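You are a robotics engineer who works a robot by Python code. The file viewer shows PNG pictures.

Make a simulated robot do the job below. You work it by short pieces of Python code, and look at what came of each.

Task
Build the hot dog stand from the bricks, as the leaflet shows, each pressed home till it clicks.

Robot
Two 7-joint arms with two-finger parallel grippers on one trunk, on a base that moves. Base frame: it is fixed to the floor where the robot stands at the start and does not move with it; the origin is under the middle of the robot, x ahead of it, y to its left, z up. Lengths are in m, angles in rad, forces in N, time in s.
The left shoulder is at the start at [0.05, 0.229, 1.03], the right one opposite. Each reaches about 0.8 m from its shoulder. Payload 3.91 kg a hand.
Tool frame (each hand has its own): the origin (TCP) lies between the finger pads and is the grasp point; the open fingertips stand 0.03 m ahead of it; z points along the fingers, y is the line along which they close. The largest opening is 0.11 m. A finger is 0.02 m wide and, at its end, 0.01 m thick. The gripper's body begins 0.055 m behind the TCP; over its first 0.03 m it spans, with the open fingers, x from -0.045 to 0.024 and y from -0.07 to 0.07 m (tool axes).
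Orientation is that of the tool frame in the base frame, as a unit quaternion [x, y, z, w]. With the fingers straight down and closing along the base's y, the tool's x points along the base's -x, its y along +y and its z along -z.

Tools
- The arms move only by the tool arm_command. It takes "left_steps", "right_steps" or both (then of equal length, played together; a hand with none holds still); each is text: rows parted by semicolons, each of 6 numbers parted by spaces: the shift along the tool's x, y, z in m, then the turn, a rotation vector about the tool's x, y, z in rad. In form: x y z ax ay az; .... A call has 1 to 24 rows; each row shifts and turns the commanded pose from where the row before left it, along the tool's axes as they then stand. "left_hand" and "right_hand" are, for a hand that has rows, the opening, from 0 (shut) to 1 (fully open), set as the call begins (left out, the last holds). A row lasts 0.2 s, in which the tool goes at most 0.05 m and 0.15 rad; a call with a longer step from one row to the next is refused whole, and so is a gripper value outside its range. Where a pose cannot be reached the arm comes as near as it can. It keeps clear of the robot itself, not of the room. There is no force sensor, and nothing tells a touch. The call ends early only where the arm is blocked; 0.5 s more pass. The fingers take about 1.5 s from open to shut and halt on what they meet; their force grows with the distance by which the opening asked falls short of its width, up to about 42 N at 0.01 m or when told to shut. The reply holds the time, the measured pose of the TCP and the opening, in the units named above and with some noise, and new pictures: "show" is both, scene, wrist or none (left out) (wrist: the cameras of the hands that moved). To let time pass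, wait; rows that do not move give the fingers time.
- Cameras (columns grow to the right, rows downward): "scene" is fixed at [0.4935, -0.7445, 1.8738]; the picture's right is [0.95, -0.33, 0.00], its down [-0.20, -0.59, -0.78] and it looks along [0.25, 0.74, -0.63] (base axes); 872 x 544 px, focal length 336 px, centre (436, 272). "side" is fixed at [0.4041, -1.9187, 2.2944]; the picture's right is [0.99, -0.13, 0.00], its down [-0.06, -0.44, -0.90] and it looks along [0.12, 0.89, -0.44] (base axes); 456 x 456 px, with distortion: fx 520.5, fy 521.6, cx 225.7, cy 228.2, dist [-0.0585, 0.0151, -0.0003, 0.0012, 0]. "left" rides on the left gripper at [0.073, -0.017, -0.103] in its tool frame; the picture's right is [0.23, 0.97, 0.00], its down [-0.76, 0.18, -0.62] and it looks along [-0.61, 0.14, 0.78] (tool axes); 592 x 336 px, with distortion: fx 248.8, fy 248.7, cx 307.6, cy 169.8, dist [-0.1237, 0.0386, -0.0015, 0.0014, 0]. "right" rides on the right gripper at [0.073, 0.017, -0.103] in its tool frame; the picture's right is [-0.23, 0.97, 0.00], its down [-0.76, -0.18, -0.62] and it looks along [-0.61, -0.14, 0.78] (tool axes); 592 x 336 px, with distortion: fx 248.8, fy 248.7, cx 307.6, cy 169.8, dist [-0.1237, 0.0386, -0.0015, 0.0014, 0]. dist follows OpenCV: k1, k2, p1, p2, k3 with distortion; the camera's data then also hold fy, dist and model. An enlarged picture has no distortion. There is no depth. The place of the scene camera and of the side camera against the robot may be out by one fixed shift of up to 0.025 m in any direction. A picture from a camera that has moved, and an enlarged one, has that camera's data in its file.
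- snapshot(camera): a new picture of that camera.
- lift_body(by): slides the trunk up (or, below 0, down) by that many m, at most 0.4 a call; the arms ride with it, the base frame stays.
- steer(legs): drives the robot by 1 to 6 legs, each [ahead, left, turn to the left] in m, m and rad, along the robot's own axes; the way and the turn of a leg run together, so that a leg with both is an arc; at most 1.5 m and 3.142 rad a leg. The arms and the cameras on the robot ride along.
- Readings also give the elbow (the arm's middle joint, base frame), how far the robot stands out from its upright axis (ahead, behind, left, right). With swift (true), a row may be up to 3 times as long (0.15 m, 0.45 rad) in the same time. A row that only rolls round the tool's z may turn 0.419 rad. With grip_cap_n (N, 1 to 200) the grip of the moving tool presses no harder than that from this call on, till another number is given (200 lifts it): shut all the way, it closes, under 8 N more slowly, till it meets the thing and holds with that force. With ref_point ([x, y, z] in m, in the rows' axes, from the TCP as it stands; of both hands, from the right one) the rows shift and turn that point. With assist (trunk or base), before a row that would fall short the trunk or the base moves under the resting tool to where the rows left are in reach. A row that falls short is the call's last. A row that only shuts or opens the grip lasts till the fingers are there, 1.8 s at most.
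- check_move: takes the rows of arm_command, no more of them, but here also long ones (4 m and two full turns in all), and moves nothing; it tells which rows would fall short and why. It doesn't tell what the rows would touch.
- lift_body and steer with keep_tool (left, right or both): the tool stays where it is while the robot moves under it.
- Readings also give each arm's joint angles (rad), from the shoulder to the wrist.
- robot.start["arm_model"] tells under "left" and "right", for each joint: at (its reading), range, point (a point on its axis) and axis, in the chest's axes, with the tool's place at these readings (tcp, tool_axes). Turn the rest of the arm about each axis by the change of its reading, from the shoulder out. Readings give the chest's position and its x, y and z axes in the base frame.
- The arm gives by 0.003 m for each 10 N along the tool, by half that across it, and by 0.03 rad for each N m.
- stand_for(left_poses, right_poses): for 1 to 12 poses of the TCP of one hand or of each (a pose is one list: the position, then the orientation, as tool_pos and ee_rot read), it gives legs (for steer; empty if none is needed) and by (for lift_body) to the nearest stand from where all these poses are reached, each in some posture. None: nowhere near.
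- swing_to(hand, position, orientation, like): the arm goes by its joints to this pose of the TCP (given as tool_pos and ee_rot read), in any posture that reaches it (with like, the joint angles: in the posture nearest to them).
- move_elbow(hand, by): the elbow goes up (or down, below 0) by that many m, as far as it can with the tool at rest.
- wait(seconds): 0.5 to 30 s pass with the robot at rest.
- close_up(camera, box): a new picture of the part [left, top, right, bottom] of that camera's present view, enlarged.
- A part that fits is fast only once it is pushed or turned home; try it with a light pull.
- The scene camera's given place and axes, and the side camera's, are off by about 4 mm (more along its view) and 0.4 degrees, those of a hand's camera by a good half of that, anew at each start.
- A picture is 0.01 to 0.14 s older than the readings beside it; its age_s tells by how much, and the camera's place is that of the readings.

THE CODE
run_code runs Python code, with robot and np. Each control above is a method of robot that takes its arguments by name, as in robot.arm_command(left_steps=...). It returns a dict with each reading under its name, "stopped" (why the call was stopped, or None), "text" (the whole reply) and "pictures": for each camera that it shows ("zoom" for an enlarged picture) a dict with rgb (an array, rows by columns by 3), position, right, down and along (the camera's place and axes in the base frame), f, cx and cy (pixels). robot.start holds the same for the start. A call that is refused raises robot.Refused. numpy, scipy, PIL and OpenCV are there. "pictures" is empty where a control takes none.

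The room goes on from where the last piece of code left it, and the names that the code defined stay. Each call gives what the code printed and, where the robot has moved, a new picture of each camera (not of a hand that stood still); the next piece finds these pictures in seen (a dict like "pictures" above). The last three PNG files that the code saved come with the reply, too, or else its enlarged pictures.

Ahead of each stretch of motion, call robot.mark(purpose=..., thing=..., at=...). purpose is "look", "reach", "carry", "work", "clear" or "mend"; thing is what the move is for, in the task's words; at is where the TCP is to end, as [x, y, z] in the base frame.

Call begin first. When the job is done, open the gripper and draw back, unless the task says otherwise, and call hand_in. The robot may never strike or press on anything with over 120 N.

Request:
begin()

```text
The code runs in /workdir/runs/start0.
time: 0.0
left_tool_pos: [0.435, 0.2203, 0.9812]
left_ee_rot: [0.0, 1.0, 0.0, 0.0]
left_opening: 0.1098
left_joint angles: [1.581, 0.806, -1.126, 1.801, 1.689, -2.011, 1.023]
left_elbow: [0.2787, 0.4378, 1.0423]
right_tool_pos: [0.3814, -0.1674, 0.9628]
right_ee_rot: [0.0, 1.0, 0.0, 0.0]
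right_opening: 0.1101
right_joint angles: [1.494, 0.733, -1.058, 2.019, -1.414, 2.011, -1.833]
right_elbow: [0.2939, -0.4252, 1.0212]
trunk travel left (down, up): [-0.25, 0.253]
robot x, y, heading: [-0.0015, -0.0003, 0.001]
stands out: [0.482, 0.295, 0.512, 0.493]
chest position: [-0.0004, -0.0001, 1.0316]
chest axes: [[1.0, 0.0, 0.0], [0.0, 1.0, 0.0], [0.0, 0.0, 1.0]]
at 0 s; pictures: scene, right, left, side
```

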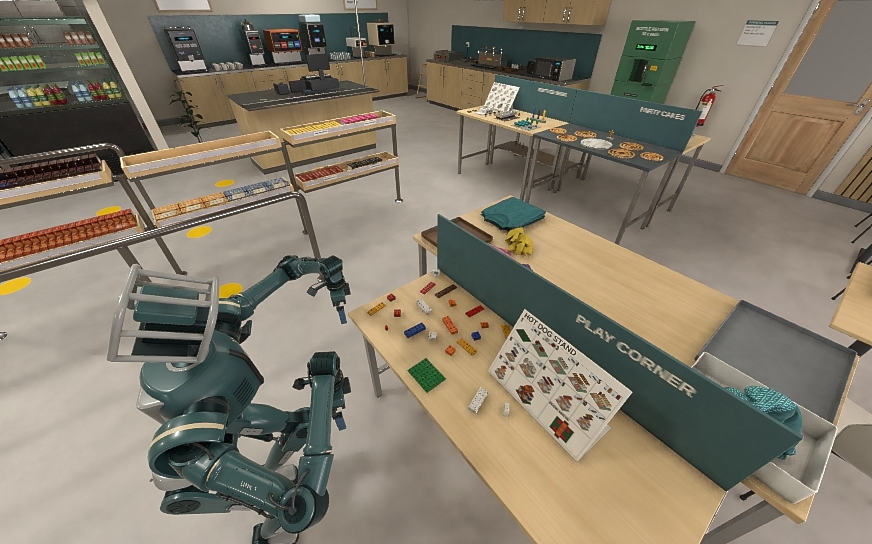

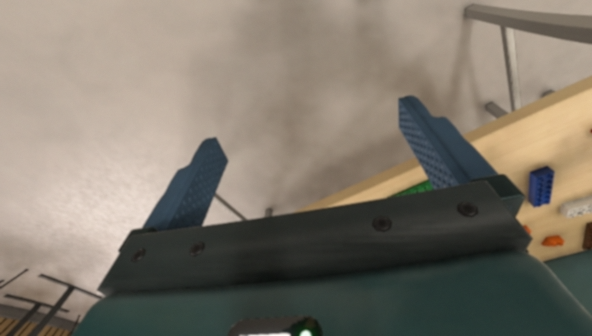

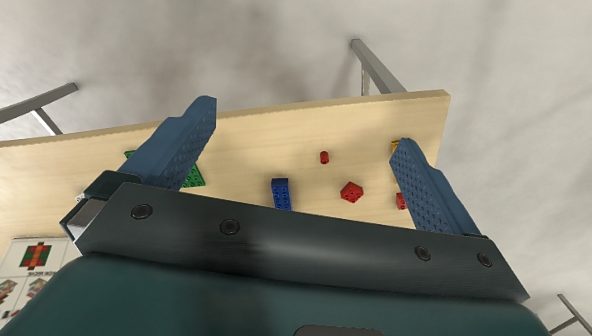

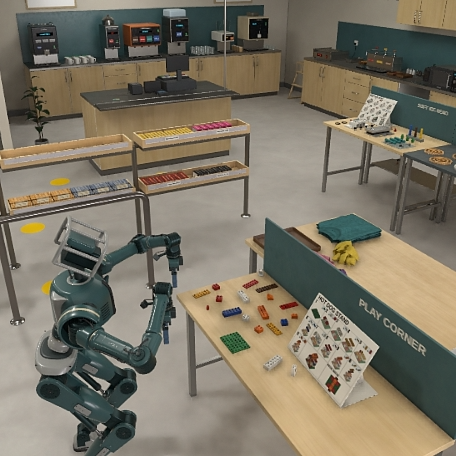

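```python
from PIL import Image
import json
print({k:(v if k not in('pictures','text') else None) for k,v in robot.start.items()})
def save(p,n): Image.fromarray(p['rgb']).save(n)
r=robot.close_up(camera='scene',box=[485,300,640,470]); z=r['pictures']['zoom']; print(z['rgb'].shape,{k:v for k,v in z.items() if k!='rgb'}); save(z,'leaf.png')
r=robot.close_up(camera='scene',box=[355,270,530,425]); z=r['pictures']['zoom']; print(z['rgb'].shape,{k:v for k,v in z.items() if k!='rgb'}); save(z,'bricks.png')
r=robot.close_up(camera='side',box=[285,285,385,410]); z=r['pictures']['zoom']; print(z['rgb'].shape,{k:v for k,v in z.items() if k!='rgb'}); save(z,'leaf2.png')
```

```text
{'stopped': None, 'text': None, 'time': 0.0, 'left_tool_pos': [0.435, 0.2203, 0.9812], 'left_ee_rot': [0.0, 1.0, 0.0, 0.0], 'left_opening': 0.1098, 'left_joint angles': [1.581, 0.806, -1.126, 1.801, 1.689, -2.011, 1.023], 'left_elbow': [0.2787, 0.4378, 1.0423], 'right_tool_pos': [0.3814, -0.1674, 0.9628], 'right_ee_rot': [0.0, 1.0, 0.0, 0.0], 'right_opening': 0.1101, 'right_joint angles': [1.494, 0.733, -1.058, 2.019, -1.414, 2.011, -1.833], 'right_elbow': [0.2939, -0.4252, 1.0212], 'trunk travel left (down, up)': [-0.25, 0.253], 'robot x, y, heading': [-0.0015, -0.0003, 0.001], 'stands out': [0.482, 0.295, 0.512, 0.493], 'chest position': [-0.0004, -0.0001, 1.0316], 'chest axes': [[1.0, 0.0, 0.0], [0.0, 1.0, 0.0], [0.0, 0.0, 1.0]], 'pictures': None, 'arm_model': {'left': {'at': [1.58214, 0.80669, -1.12486, 1.80083, 1.69, -2.0101, 1.02259], 'range': [[-1.15192, 2.96706], [-0.40143, 2.56563], [-2.56563, 2.56563], [0.03491, 2.51327], [-2.86234, 2.86234], [-2.00713, 2.00713], [-3.00197, 3.00197]], 'point': [[0.05, 0.1646, 0.0], [0.05, 0.229, 0.0], [0.1143, 0.2961, 0.0007], [0.2774, 0.4403, 0.0112], [0.3391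, 0.3774, 0.0542], [0.4353, 0.2198, 0.1409], [0.4353, 0.2198, 0.0859]], 'axis': [[0.0, -1.0, 0.0], [-0.0113, 0.0, 0.9999], [-0.6919, -0.722, -0.0078], [0.3215, -0.2984, -0.8987], [-0.4717, 0.7724, -0.4253], [-0.8534, -0.5212, 0.0], [0.0, 0.0, 1.0]], 'slides': [False, False, False, False, False, False, False], 'tcp': [0.4353, 0.2198, -0.0491], 'tool_axes': [[-1.0, 0.0, 0.0], [0.0, 1.0, 0.0], [0.0, 0.0, -1.0]]}, 'right': {'at': [1.49453, 0.73321, -1.05802, 2.01987, -1.41354, 2.00992, -1.83347], 'range': [[-1.15192, 2.96706], [-0.40143, 2.56563], [-2.56563, 2.56563], [0.03491, 2.51327], [-2.86234, 2.86234], [-2.00713, 2.00713], [-3.00197, 3.00197]], 'point': [[0.05, -0.1646, 0.0], [0.05, -0.229, 0.0], [0.1189, -0.2912, -0.0053], [0.2921, -0.4235, -0.0087], [0.3334, -0.346, 0.035], [0.3815, -0.1678, 0.1217], [0.3815, -0.1678, 0.0667]], 'axis': [[0.0, -1.0, 0.0], [-0.0762, 0.0, -0.9971], [0.7409, -0.6692, -0.0566], [-0.2609, -0.3645, 0.8939], [0.2358, 0.8739, 0.4252], [-0.9654, 0.2606, -0.0002], [0.0002, -0.0001, -1.0]], 'slides': [False, False, False, False, False, False, False], 'tcp': [0.3816, -0.1678, -0.0683], 'tool_axes': [[-1.0, 0.001, -0.0002], [0.001, 1.0, -0.0001], [0.0002, -0.0001, -1.0]]}}}
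(544, 872, 3) {'position': array([ 0.4935, -0.7445,  1.8738]), 'right': array([ 0.9456, -0.3252,  0.    ]), 'down': array([-0.2045, -0.5946, -0.7776]), 'along': array([ 0.2529,  0.7353, -0.6288]), 'f': 1073.5, 'cx': 31.2, 'cy': -89.6, 'age_s': 0.054}
(544, 872, 3) {'position': array([ 0.4935, -0.7445,  1.8738]), 'right': array([ 0.9456, -0.3252,  0.    ]), 'down': array([-0.2045, -0.5946, -0.7776]), 'along': array([ 0.2529,  0.7353, -0.6288]), 'f': 1177.4, 'cx': 413.2, 'cy': 7.0, 'age_s': 0.054}
(456, 456, 3) {'position': array([ 0.4041, -1.9187,  2.2944]), 'right': array([ 0.9911, -0.1334,  0.    ]), 'down': array([-0.0586, -0.4354, -0.8983]), 'along': array([ 0.1199,  0.8903, -0.4394]), 'f': 1871.4, 'cx': -168.2, 'cy': -204.0, 'age_s': 0.047}
at 0 s; pictures: leaf.png, bricks.png, leaf2.png
```

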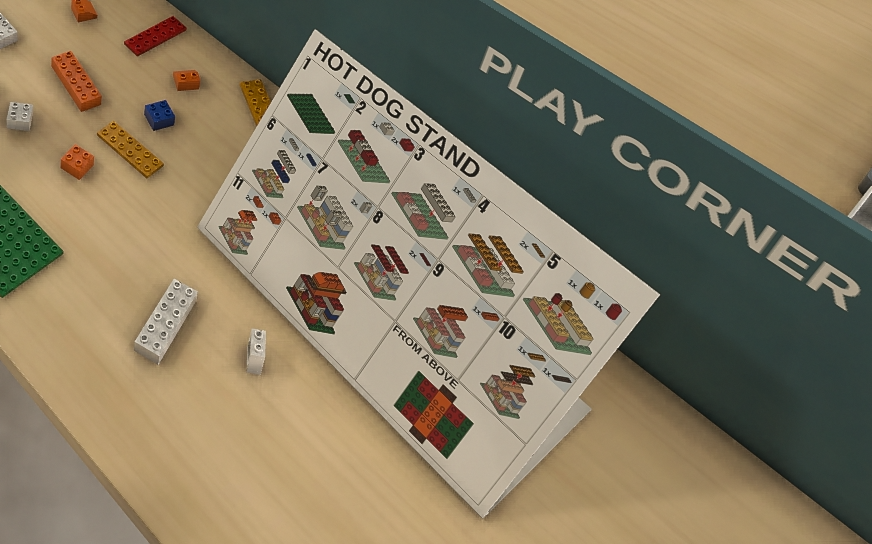

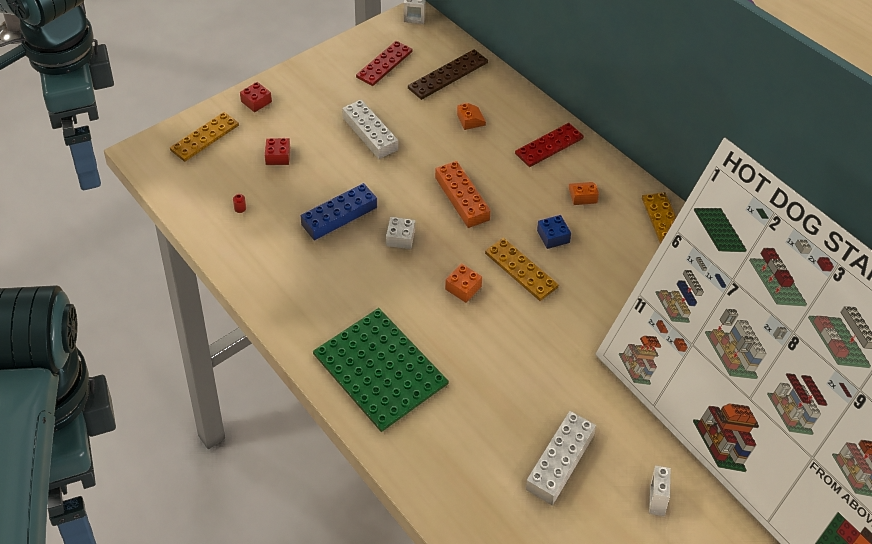

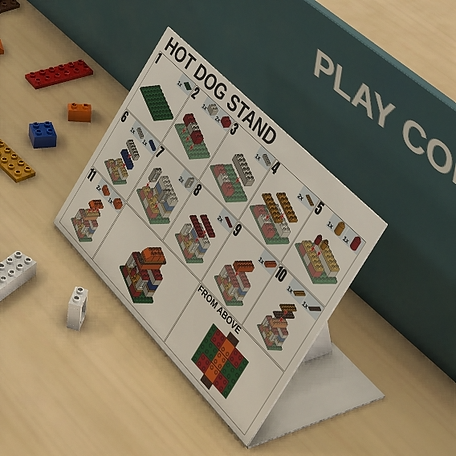

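```python
import cv2
def mosaic(cam,box,s=6,W=872,H=544,n=1):
    x0,y0,x1,y1=box
    tw,th=W/s,H/s
    out=np.zeros((int((y1-y0)*s),int((x1-x0)*s),3),np.float32); cnt=np.zeros(out.shape[:2],np.float32)
    info=None
    yy=y0
    base={'scene':(336,436,272),'side':(521,225.7,228.2)}[cam]
    while yy<y1:
        xx=x0
        while xx<x1:
            for i in range(n):
                z=robot.close_up(camera=cam,box=[xx,yy,xx+tw,yy+th])['pictures']['zoom']
                f=z['f']; sc=base[0]*s/f
                # map zoom px -> mosaic px
                M=np.array([[sc,0,(base[1]-x0)*s-z['cx']*sc],[0,sc,(base[2]-y0)*s-z['cy']*sc]])
                w=cv2.warpAffine(z['rgb'].astype(np.float32),M,(out.shape[1],out.shape[0]),flags=cv2.INTER_CUBIC)
                m=cv2.warpAffine(np.ones(z['rgb'].shape[:2],np.float32),M,(out.shape[1],out.shape[0]),flags=cv2.INTER_LINEAR)
                m=cv2.erode((m>0.999).astype(np.float32),np.ones((5,5)))
                out+=w*m[...,None]; cnt+=m
            xx+=tw*0.9
        yy+=th*0.9
    out/=np.maximum(cnt,1)[...,None]
    cam_={k:z[k] for k in('position','right','down','along')}
    cam_.update(f=base[0]*s,cx=(base[1]-x0)*s,cy=(base[2]-y0)*s,rgb=np.clip(out,0,255).astype(np.uint8))
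    return cam_
L=mosaic('scene',[480,300,640,470],n=4)
save(L,'leafm.png'); print(L['rgb'].shape)
```

```text
Traceback (most recent call last):
  File "code2", line 28, in <module>
    L=mosaic('scene',[480,300,640,470],n=4)
  File "code2", line 14, in mosaic
    z=robot.close_up(camera=cam,box=[xx,yy,xx+tw,yy+th])['pictures']['zoom']
      ~~~~~~~~~~~~~~^^^^^^^^^^^^^^^^^^^^^^^^^^^^^^^^^^^^
Refused: 553.8666666666667 is not a number from 0 to 544
at 0 s; pictures: 018_zoom.png, 019_zoom.png, 020_zoom.png
```

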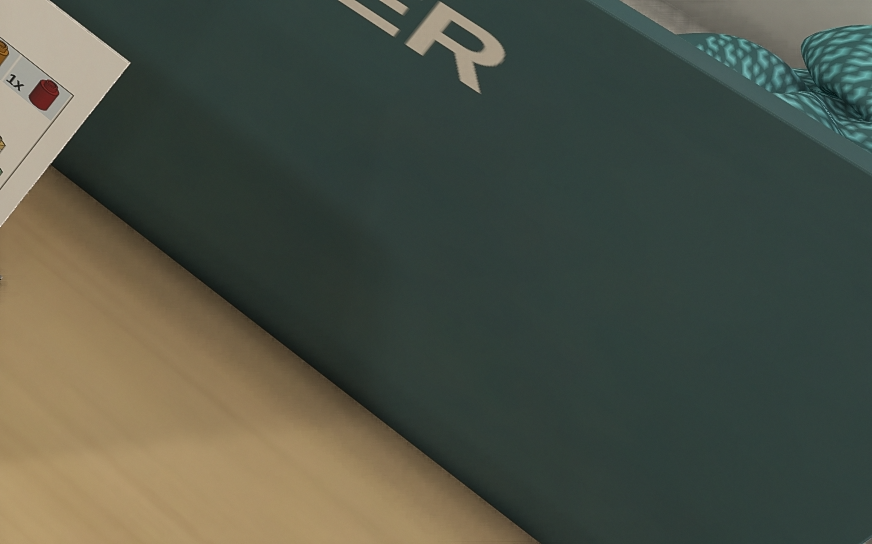

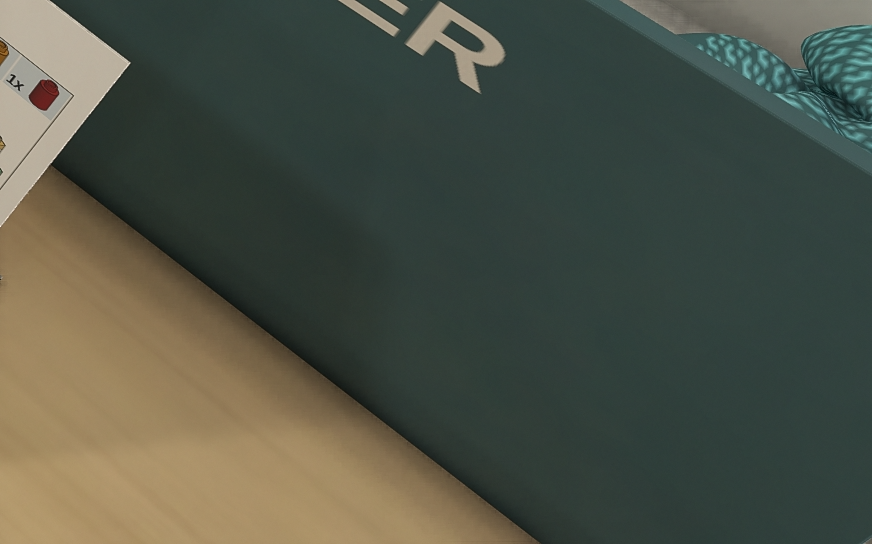

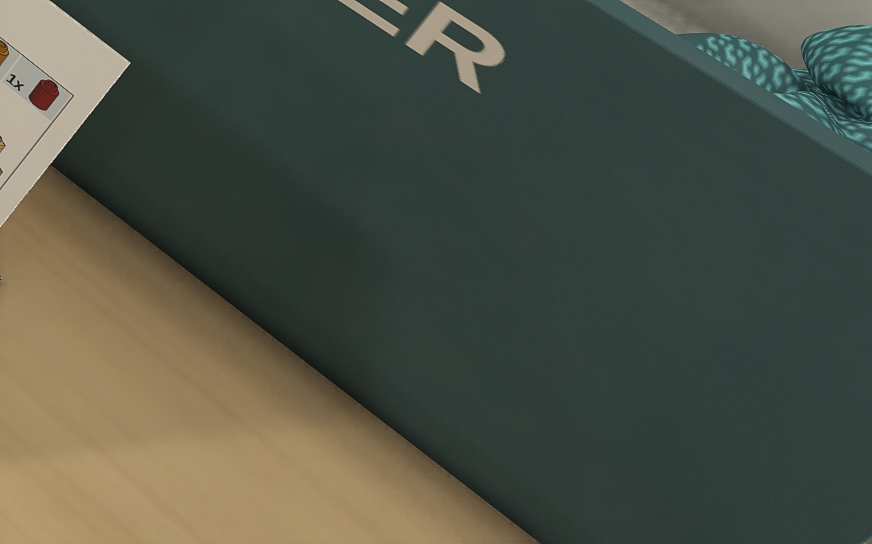

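```python
def mosaic(cam,box,s=6,n=1):
    W,H={'scene':(872,544),'side':(456,456),'left':(592,336),'right':(592,336)}[cam]
    x0,y0,x1,y1=box
    tw,th=W/s,H/s
    out=np.zeros((int((y1-y0)*s),int((x1-x0)*s),3),np.float32); cnt=np.zeros(out.shape[:2],np.float32)
    base={'scene':(336,436,272),'side':(521,225.7,228.2),'left':(248.8,307.6,169.8),'right':(248.8,307.6,169.8)}[cam]
    def starts(a,b,t,M):
        k=max(1,int(np.ceil((b-a-t)/(t*0.9)))+1)
        return [min(max(0,v),M-t) for v in np.linspace(a,max(a,b-t),k)]
    for yy in starts(y0,y1,th,H):
        for xx in starts(x0,x1,tw,W):
            for i in range(n):
                z=robot.close_up(camera=cam,box=[float(xx),float(yy),float(xx+tw),float(yy+th)])['pictures']['zoom']
                f=z['f']; sc=base[0]*s/f
                M=np.array([[sc,0,(base[1]-x0)*s-z['cx']*sc],[0,sc,(base[2]-y0)*s-z['cy']*sc]])
                w=cv2.warpAffine(z['rgb'].astype(np.float32),M,(out.shape[1],out.shape[0]),flags=cv2.INTER_CUBIC)
                m=cv2.warpAffine(np.ones(z['rgb'].shape[:2],np.float32),M,(out.shape[1],out.shape[0]),flags=cv2.INTER_LINEAR)
                m=cv2.erode((m>0.999).astype(np.float32),np.ones((5,5)))
                out+=w*m[...,None]; cnt+=m
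    out/=np.maximum(cnt,1)[...,None]
    cam_={k:z[k] for k in('position','right','down','along')}
    cam_.update(f=base[0]*s,cx=(base[1]-x0)*s,cy=(base[2]-y0)*s,rgb=np.clip(out,0,255).astype(np.uint8))
    return cam_
L=mosaic('scene',[484,302,638,468],n=2)
save(L,'leafm.png'); print(L['rgb'].shape)
```

```text
(996, 924, 3)
at 0 s; pictures: leafm.png
```

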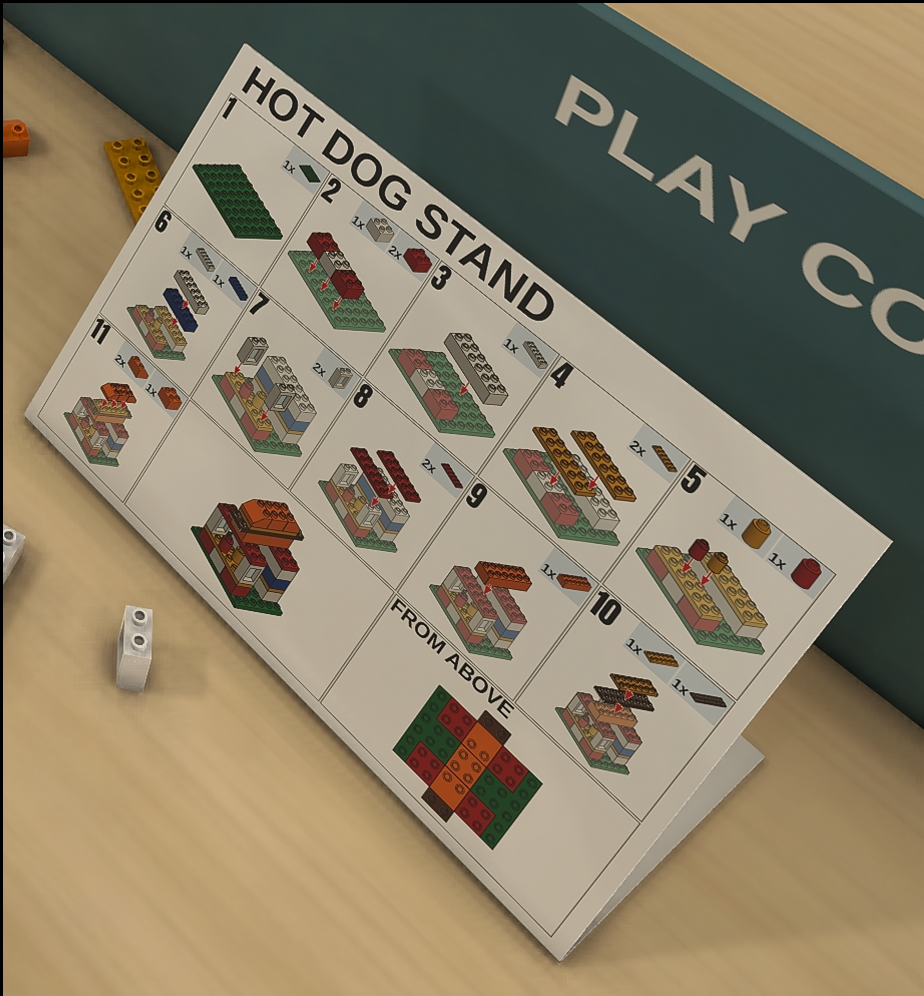

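```python
src=np.float32([[245,43],[893,541],[560,962],[24,414]])
Wd,Hd=2400,1600
Hm=cv2.getPerspectiveTransform(src,np.float32([[0,0],[Wd,0],[Wd,Hd],[0,Hd]]))
R=cv2.warpPerspective(L['rgb'],Hm,(Wd,Hd),flags=cv2.INTER_CUBIC)
Image.fromarray(cv2.resize(R,(1500,1000),interpolation=cv2.INTER_AREA)).save('rect.png')
Image.fromarray(R[150:1100,0:1450]).save('rectA.png')
Image.fromarray(R[150:1100,950:2400]).save('rectB.png')
```

```text
at 0 s; pictures: rect.png, rectA.png, rectB.png
```

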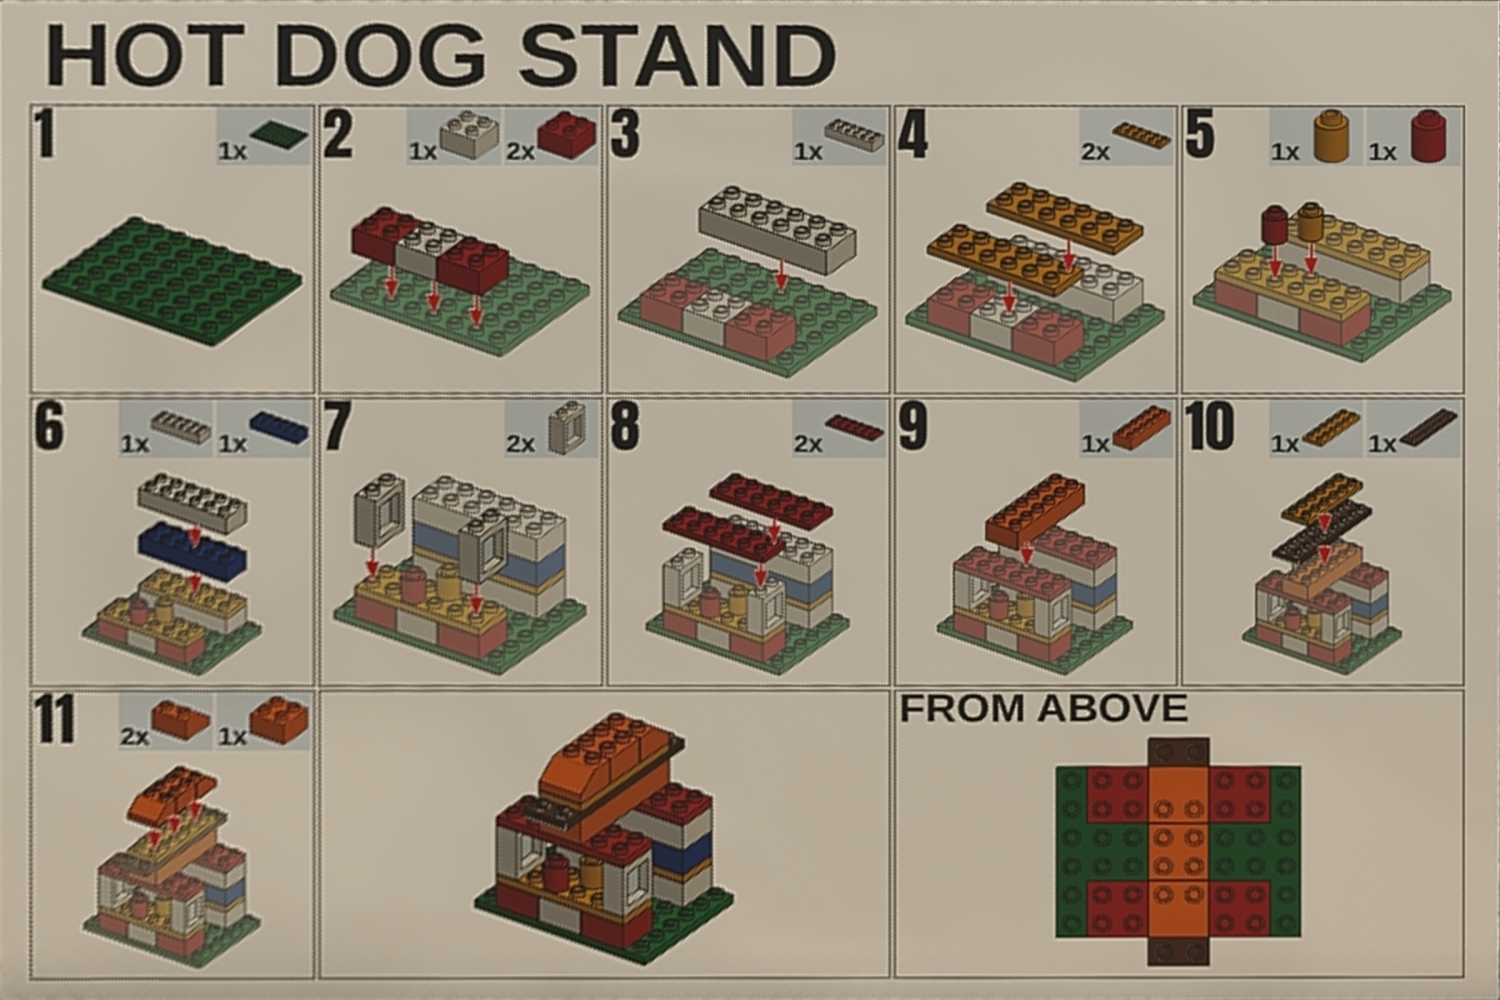

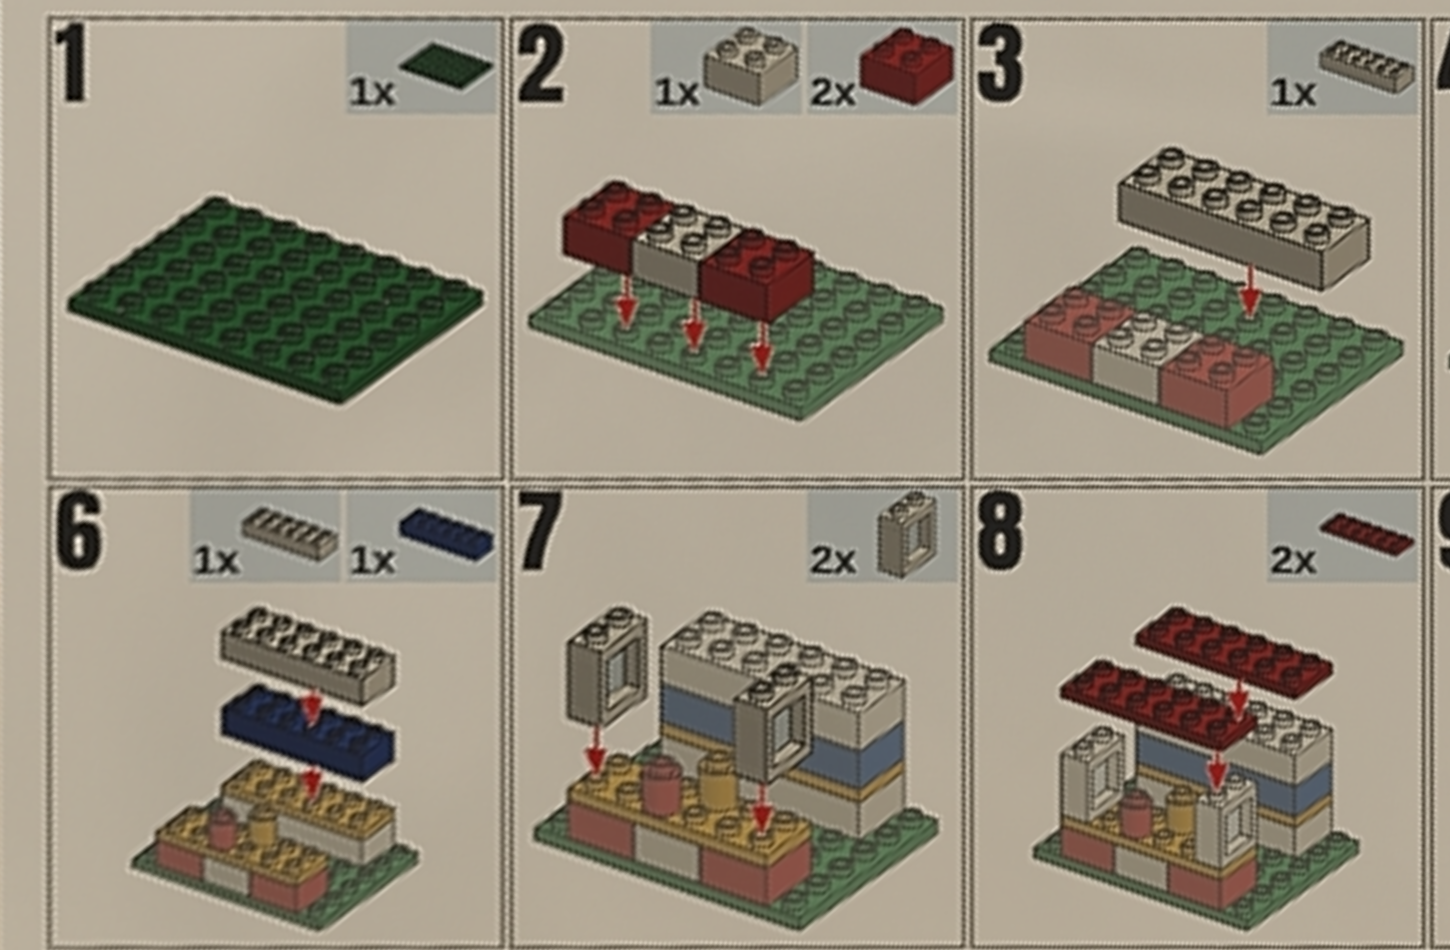

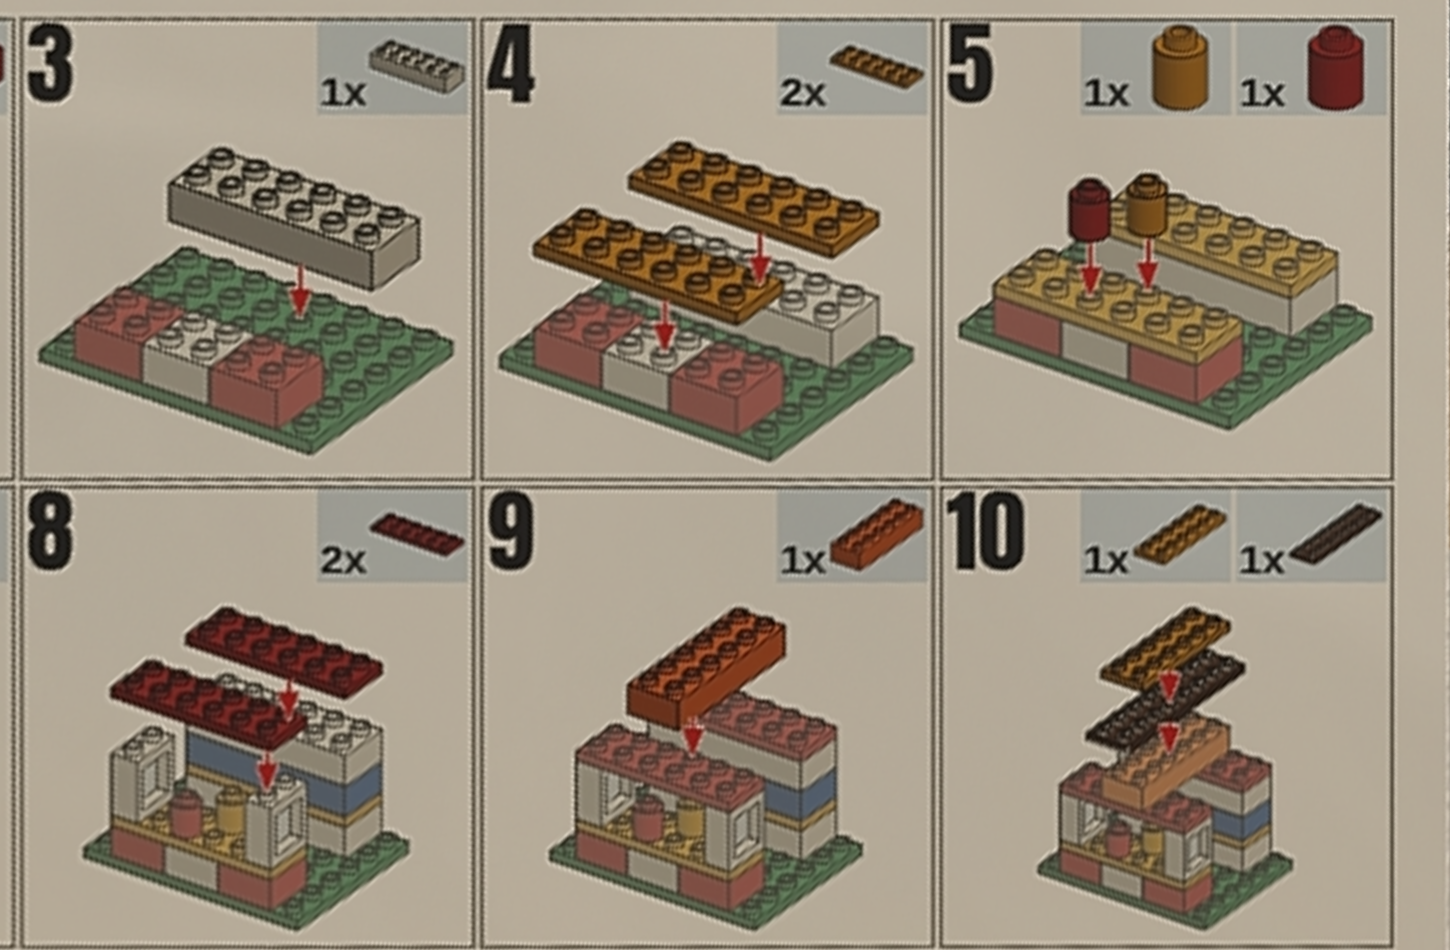

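```python
B=mosaic('scene',[345,255,545,425],n=2)
save(B,'bricksm.png')
S=mosaic('side',[170,255,345,400],n=2)
save(S,'sidem.png')
Image.fromarray(cv2.resize(R[1100:1600,0:2400],None,fx=0.8,fy=0.8)).save('rectC.png')
```

```text
at 0 s; pictures: bricksm.png, sidem.png, rectC.png
```

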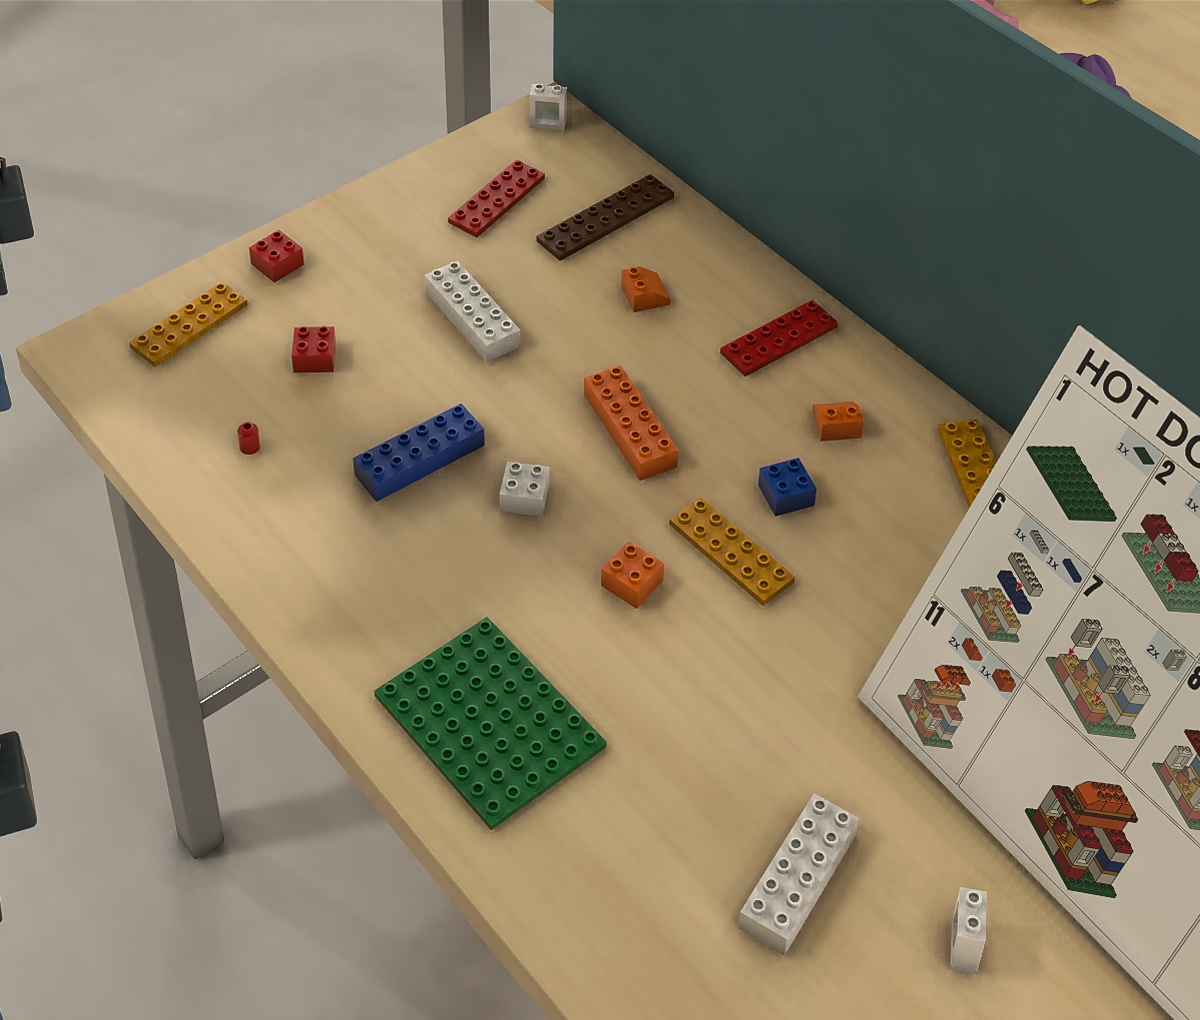

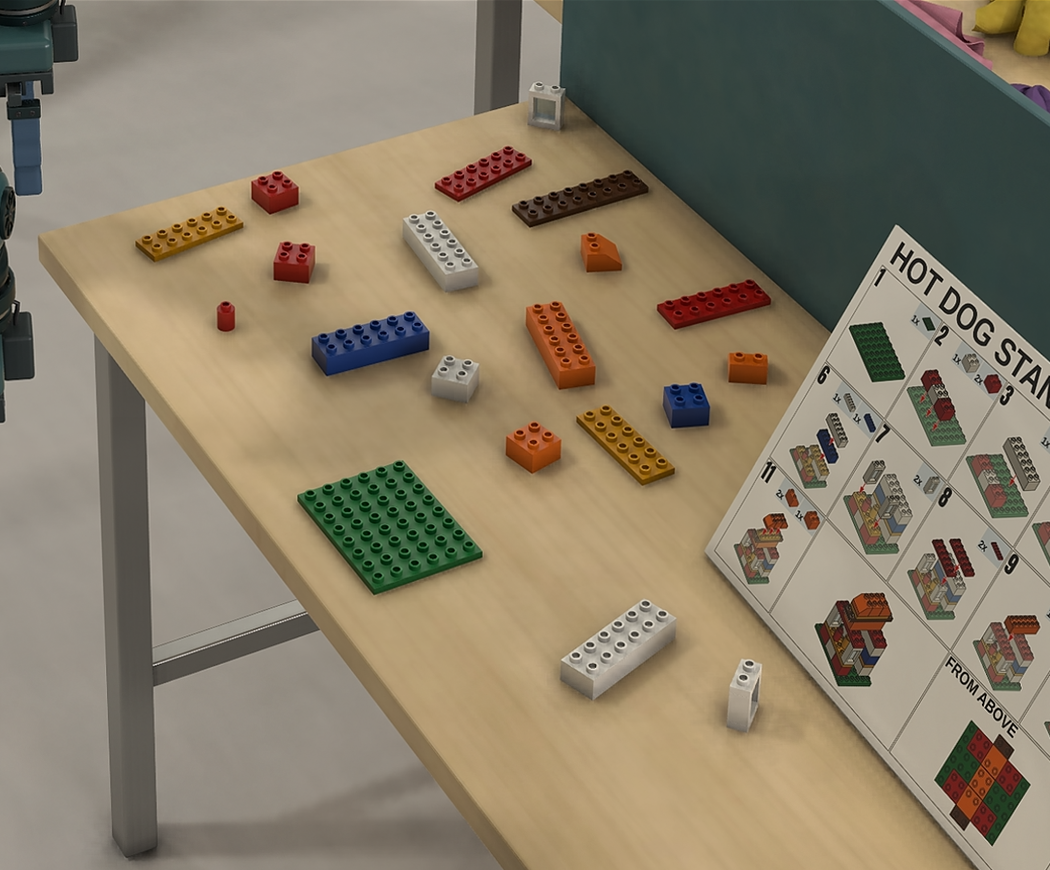

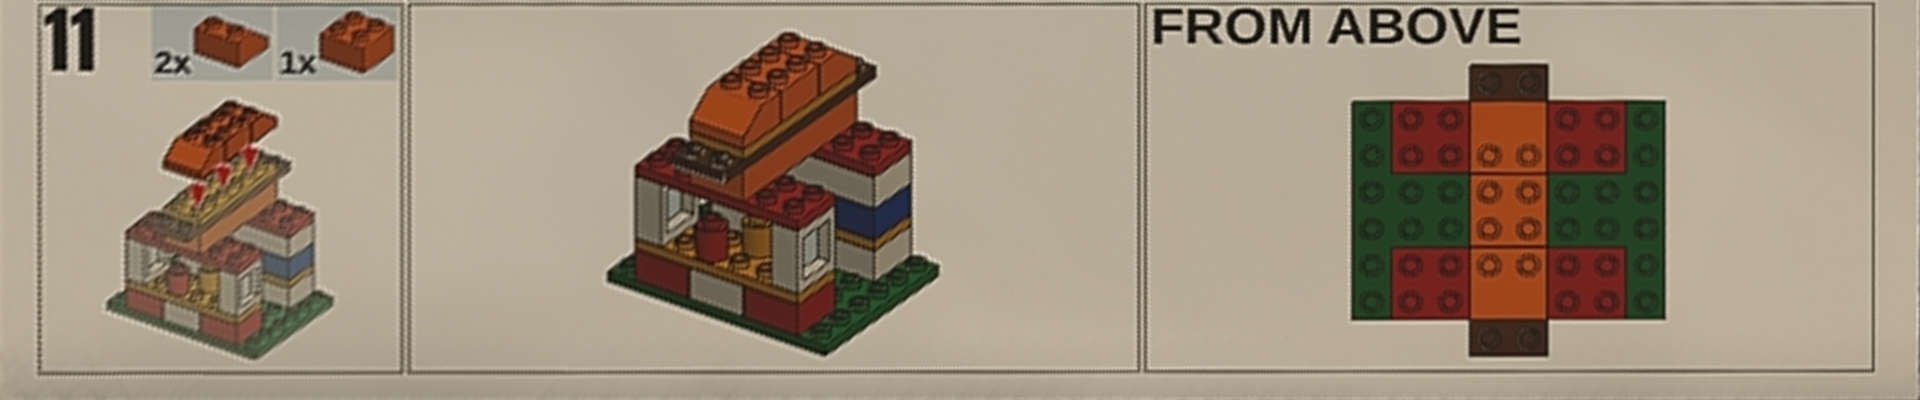

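```python
def crop(p,box,k,name):
    x0,y0,x1,y1=[int(v) for v in box]
    Image.fromarray(cv2.resize(p['rgb'][max(y0,0):y1,max(x0,0):x1],None,fx=k,fy=k,interpolation=cv2.INTER_CUBIC)).save(name)
a=cv2.resize(B['rgb'][50:160,490:610],None,fx=5,fy=5,interpolation=cv2.INTER_CUBIC)
b=cv2.resize(S['rgb'][50:160,490:610],None,fx=5,fy=5,interpolation=cv2.INTER_CUBIC)
Image.fromarray(np.hstack([a,b])).save('corner.png')
LW=mosaic('left',[0,60,470,300],s=3)
save(LW,'lw.png')
RW=mosaic('right',[380,60,592,290],s=4)
save(RW,'rw.png')
```

```text
at 0 s; pictures: corner.png, lw.png, rw.png
```

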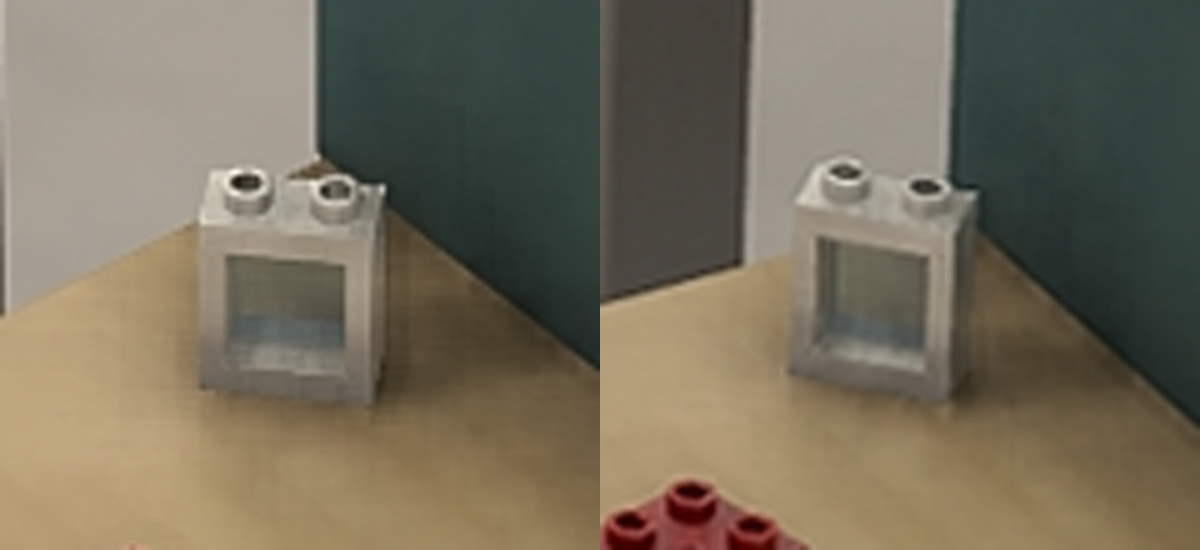

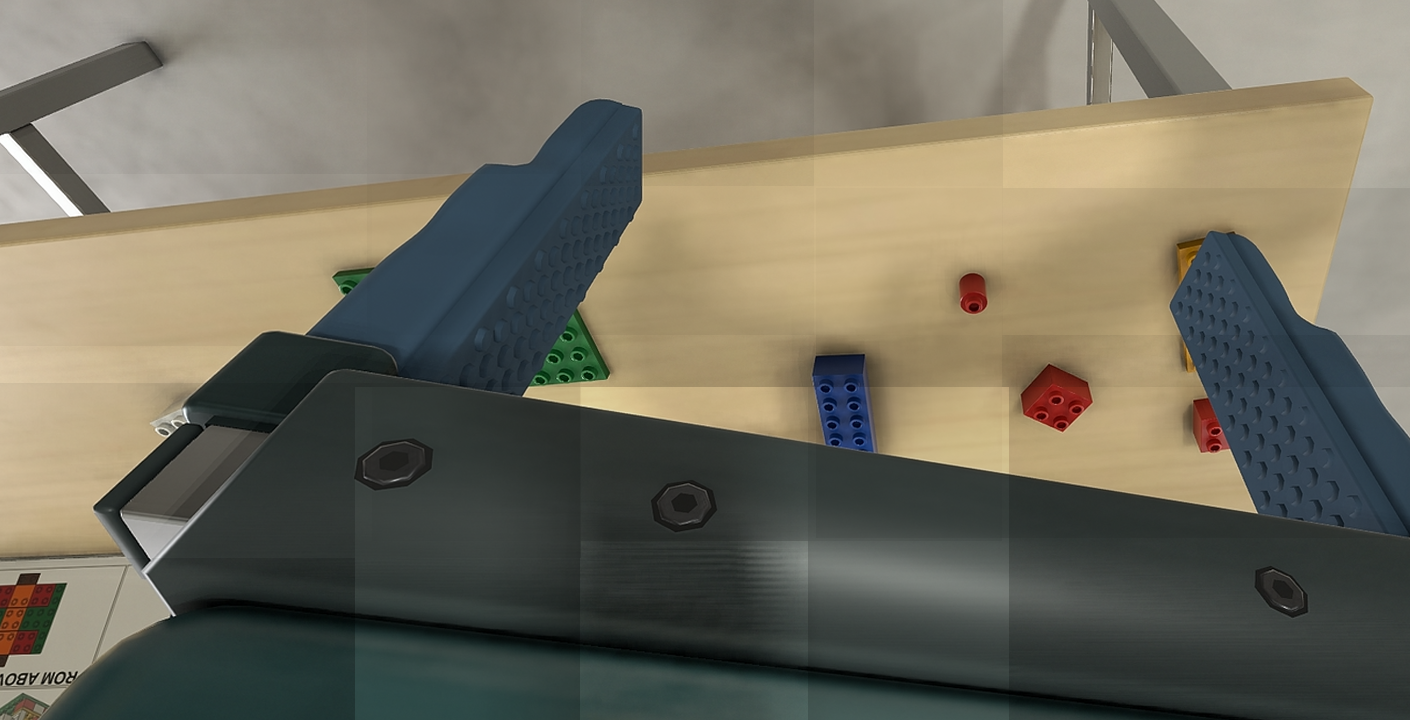

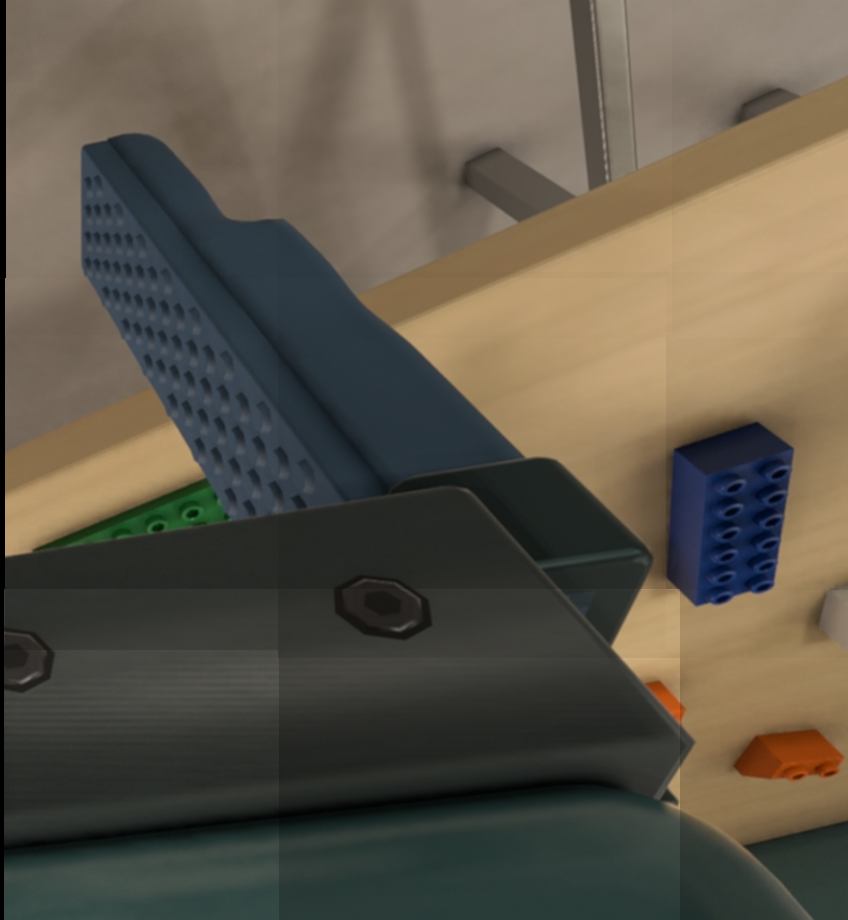

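```python
def axes(c):
    M=np.array([c['right'],c['down'],c['along']],float)
    U,_,Vt=np.linalg.svd(M); return U@Vt
def ray(c,u,v):
    d=axes(c).T@np.array([(u-c['cx'])/c['f'],(v-c['cy'])/c['f'],1.0]); return np.array(c['position'],float),d/np.linalg.norm(d)
def proj(c,P):
    q=(np.atleast_2d(P)-c['position'])@axes(c).T
    return np.stack([c['cx']+c['f']*q[:,0]/q[:,2],c['cy']+c['f']*q[:,1]/q[:,2]],1)
def onz(c,u,v,z):
    o,d=ray(c,u,v); return o+d*(z-o[2])/d[2]
def tri(obs):
    A=np.zeros((3,3));b=np.zeros(3);rs=[]
    for c,u,v in obs:
        o,d=ray(c,u,v);M=np.eye(3)-np.outer(d,d);A+=M;b+=M@o;rs.append((o,M))
    P=np.linalg.solve(A,b);return P,[round(float(np.linalg.norm(M@(P-o))),4) for o,M in rs]
np.set_printoptions(precision=4,suppress=True,linewidth=160)
print('redround',tri([(B,248,426),(S,226,304)]),tri([(B,248,426),(LW,974,307)]),tri([(S,226,304),(LW,974,307)]))
print('corner',tri([(B,17,349),(S,39,238)]),tri([(B,17,349),(LW,1373,97)]))
print('blue stud',tri([(B,366,457),(S,324,339)]),tri([(B,366,457),(LW,851,387)]),tri([(B,366,457),(RW,778,472)]),tri([(LW,851,387),(RW,778,472)]))
print('green',tri([(B,487,617),(S,403,461)]),tri([(B,375,692),(S,297,497)]),tri([(B,492,825),(S,376,590)]),tri([(B,606,743),(S,482,553)]))
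for c in (LW,RW): print({k:v for k,v in c.items() if k!='rgb'})
```

```text
redround (array([0.6036, 0.2161, 0.8211]), [0.0019, 0.0019]) (array([0.613 , 0.2925, 0.7341]), [0.0028, 0.0028]) (array([0.6014, 0.2883, 0.7627]), [0.0101, 0.0101])
corner (array([0.4591, 0.3662, 0.7996]), [0.0044, 0.0044]) (array([0.4585, 0.4757, 0.6896]), [0.0027, 0.0027])
blue stud (array([0.6773, 0.1718, 0.8102]), [0.0002, 0.0002]) (array([0.6888, 0.2326, 0.737 ]), [0.002, 0.002]) (array([0.6903, 0.237 , 0.7354]), [0.0006, 0.0006]) (array([0.6834, 0.231 , 0.741 ]), [0.0005, 0.0005])
green (array([0.721 , 0.0345, 0.7868]), [0.0003, 0.0003]) (array([0.6356, 0.0048, 0.7841]), [0.0014, 0.0014]) (array([ 0.6798, -0.1033,  0.7772]), [0.0, 0.0]) (array([ 0.7642, -0.0735,  0.7785]), [0.0006, 0.0006])
{'position': array([0.3631, 0.2016, 1.0823]), 'right': array([-0.2286,  0.9735,  0.0009]), 'down': array([0.7614, 0.1782, 0.6233]), 'along': array([ 0.6067,  0.1432, -0.782 ]), 'f': 746.4000000000001, 'cx': 922.8000000000001, 'cy': 329.40000000000003}
{'position': array([ 0.3097, -0.1505,  1.0645]), 'right': array([0.2286, 0.9735, 0.0008]), 'down': array([ 0.7599, -0.1789,  0.625 ]), 'along': array([ 0.6085, -0.1423, -0.7806]), 'f': 995.2, 'cx': -289.5999999999999, 'cy': 439.20000000000005}
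at 0 s; pictures: none, as the robot has not moved
```

```python
save(robot.close_up(camera='side',box=[0,200,256,456])['pictures']['zoom'],'r1.png')
RB=mosaic('side',[0,200,300,456],s=3); save(RB,'r1.png')
RC=mosaic('scene',[90,230,480,544],s=3); save(RC,'r2.png')
zt=0.72
for n,(u,v) in dict(corner=(17,349),far=(553,82),edge=(560,1018),leafL=(858,697),win=(548,128),yp=(965,440),green=(490,722),w26=(800,880),win2=(966,965),brown=(605,218),redp=(497,200),redp2=(778,338)).items():
    print(n,onz(B,u,v,zt))
print(onz(L,560,962,zt),onz(L,764,757,zt),onz(L,24,414,zt))
```

```text
corner [0.4612 0.4471 0.72  ]
far [0.9732 0.6304 0.72  ]
edge [ 0.6892 -0.2007  0.72  ]
leafL [ 0.9491 -0.0596  0.72  ]
win [0.9472 0.5691 0.72  ]
yp [1.1245 0.1188 0.72  ]
green [0.7112 0.0019 0.72  ]
w26 [ 0.8576 -0.1671  0.72  ]
win2 [ 0.9283 -0.249   0.72  ]
brown [0.954  0.4402 0.72  ]
redp [0.8742 0.4919 0.72  ]
redp2 [1.0349 0.2626 0.72  ]
[ 1.0706 -0.4621  0.72  ] [ 1.2524 -0.4075  0.72  ] [ 0.9494 -0.0589  0.72  ]
at 0 s; pictures: r1.png, r2.png
```

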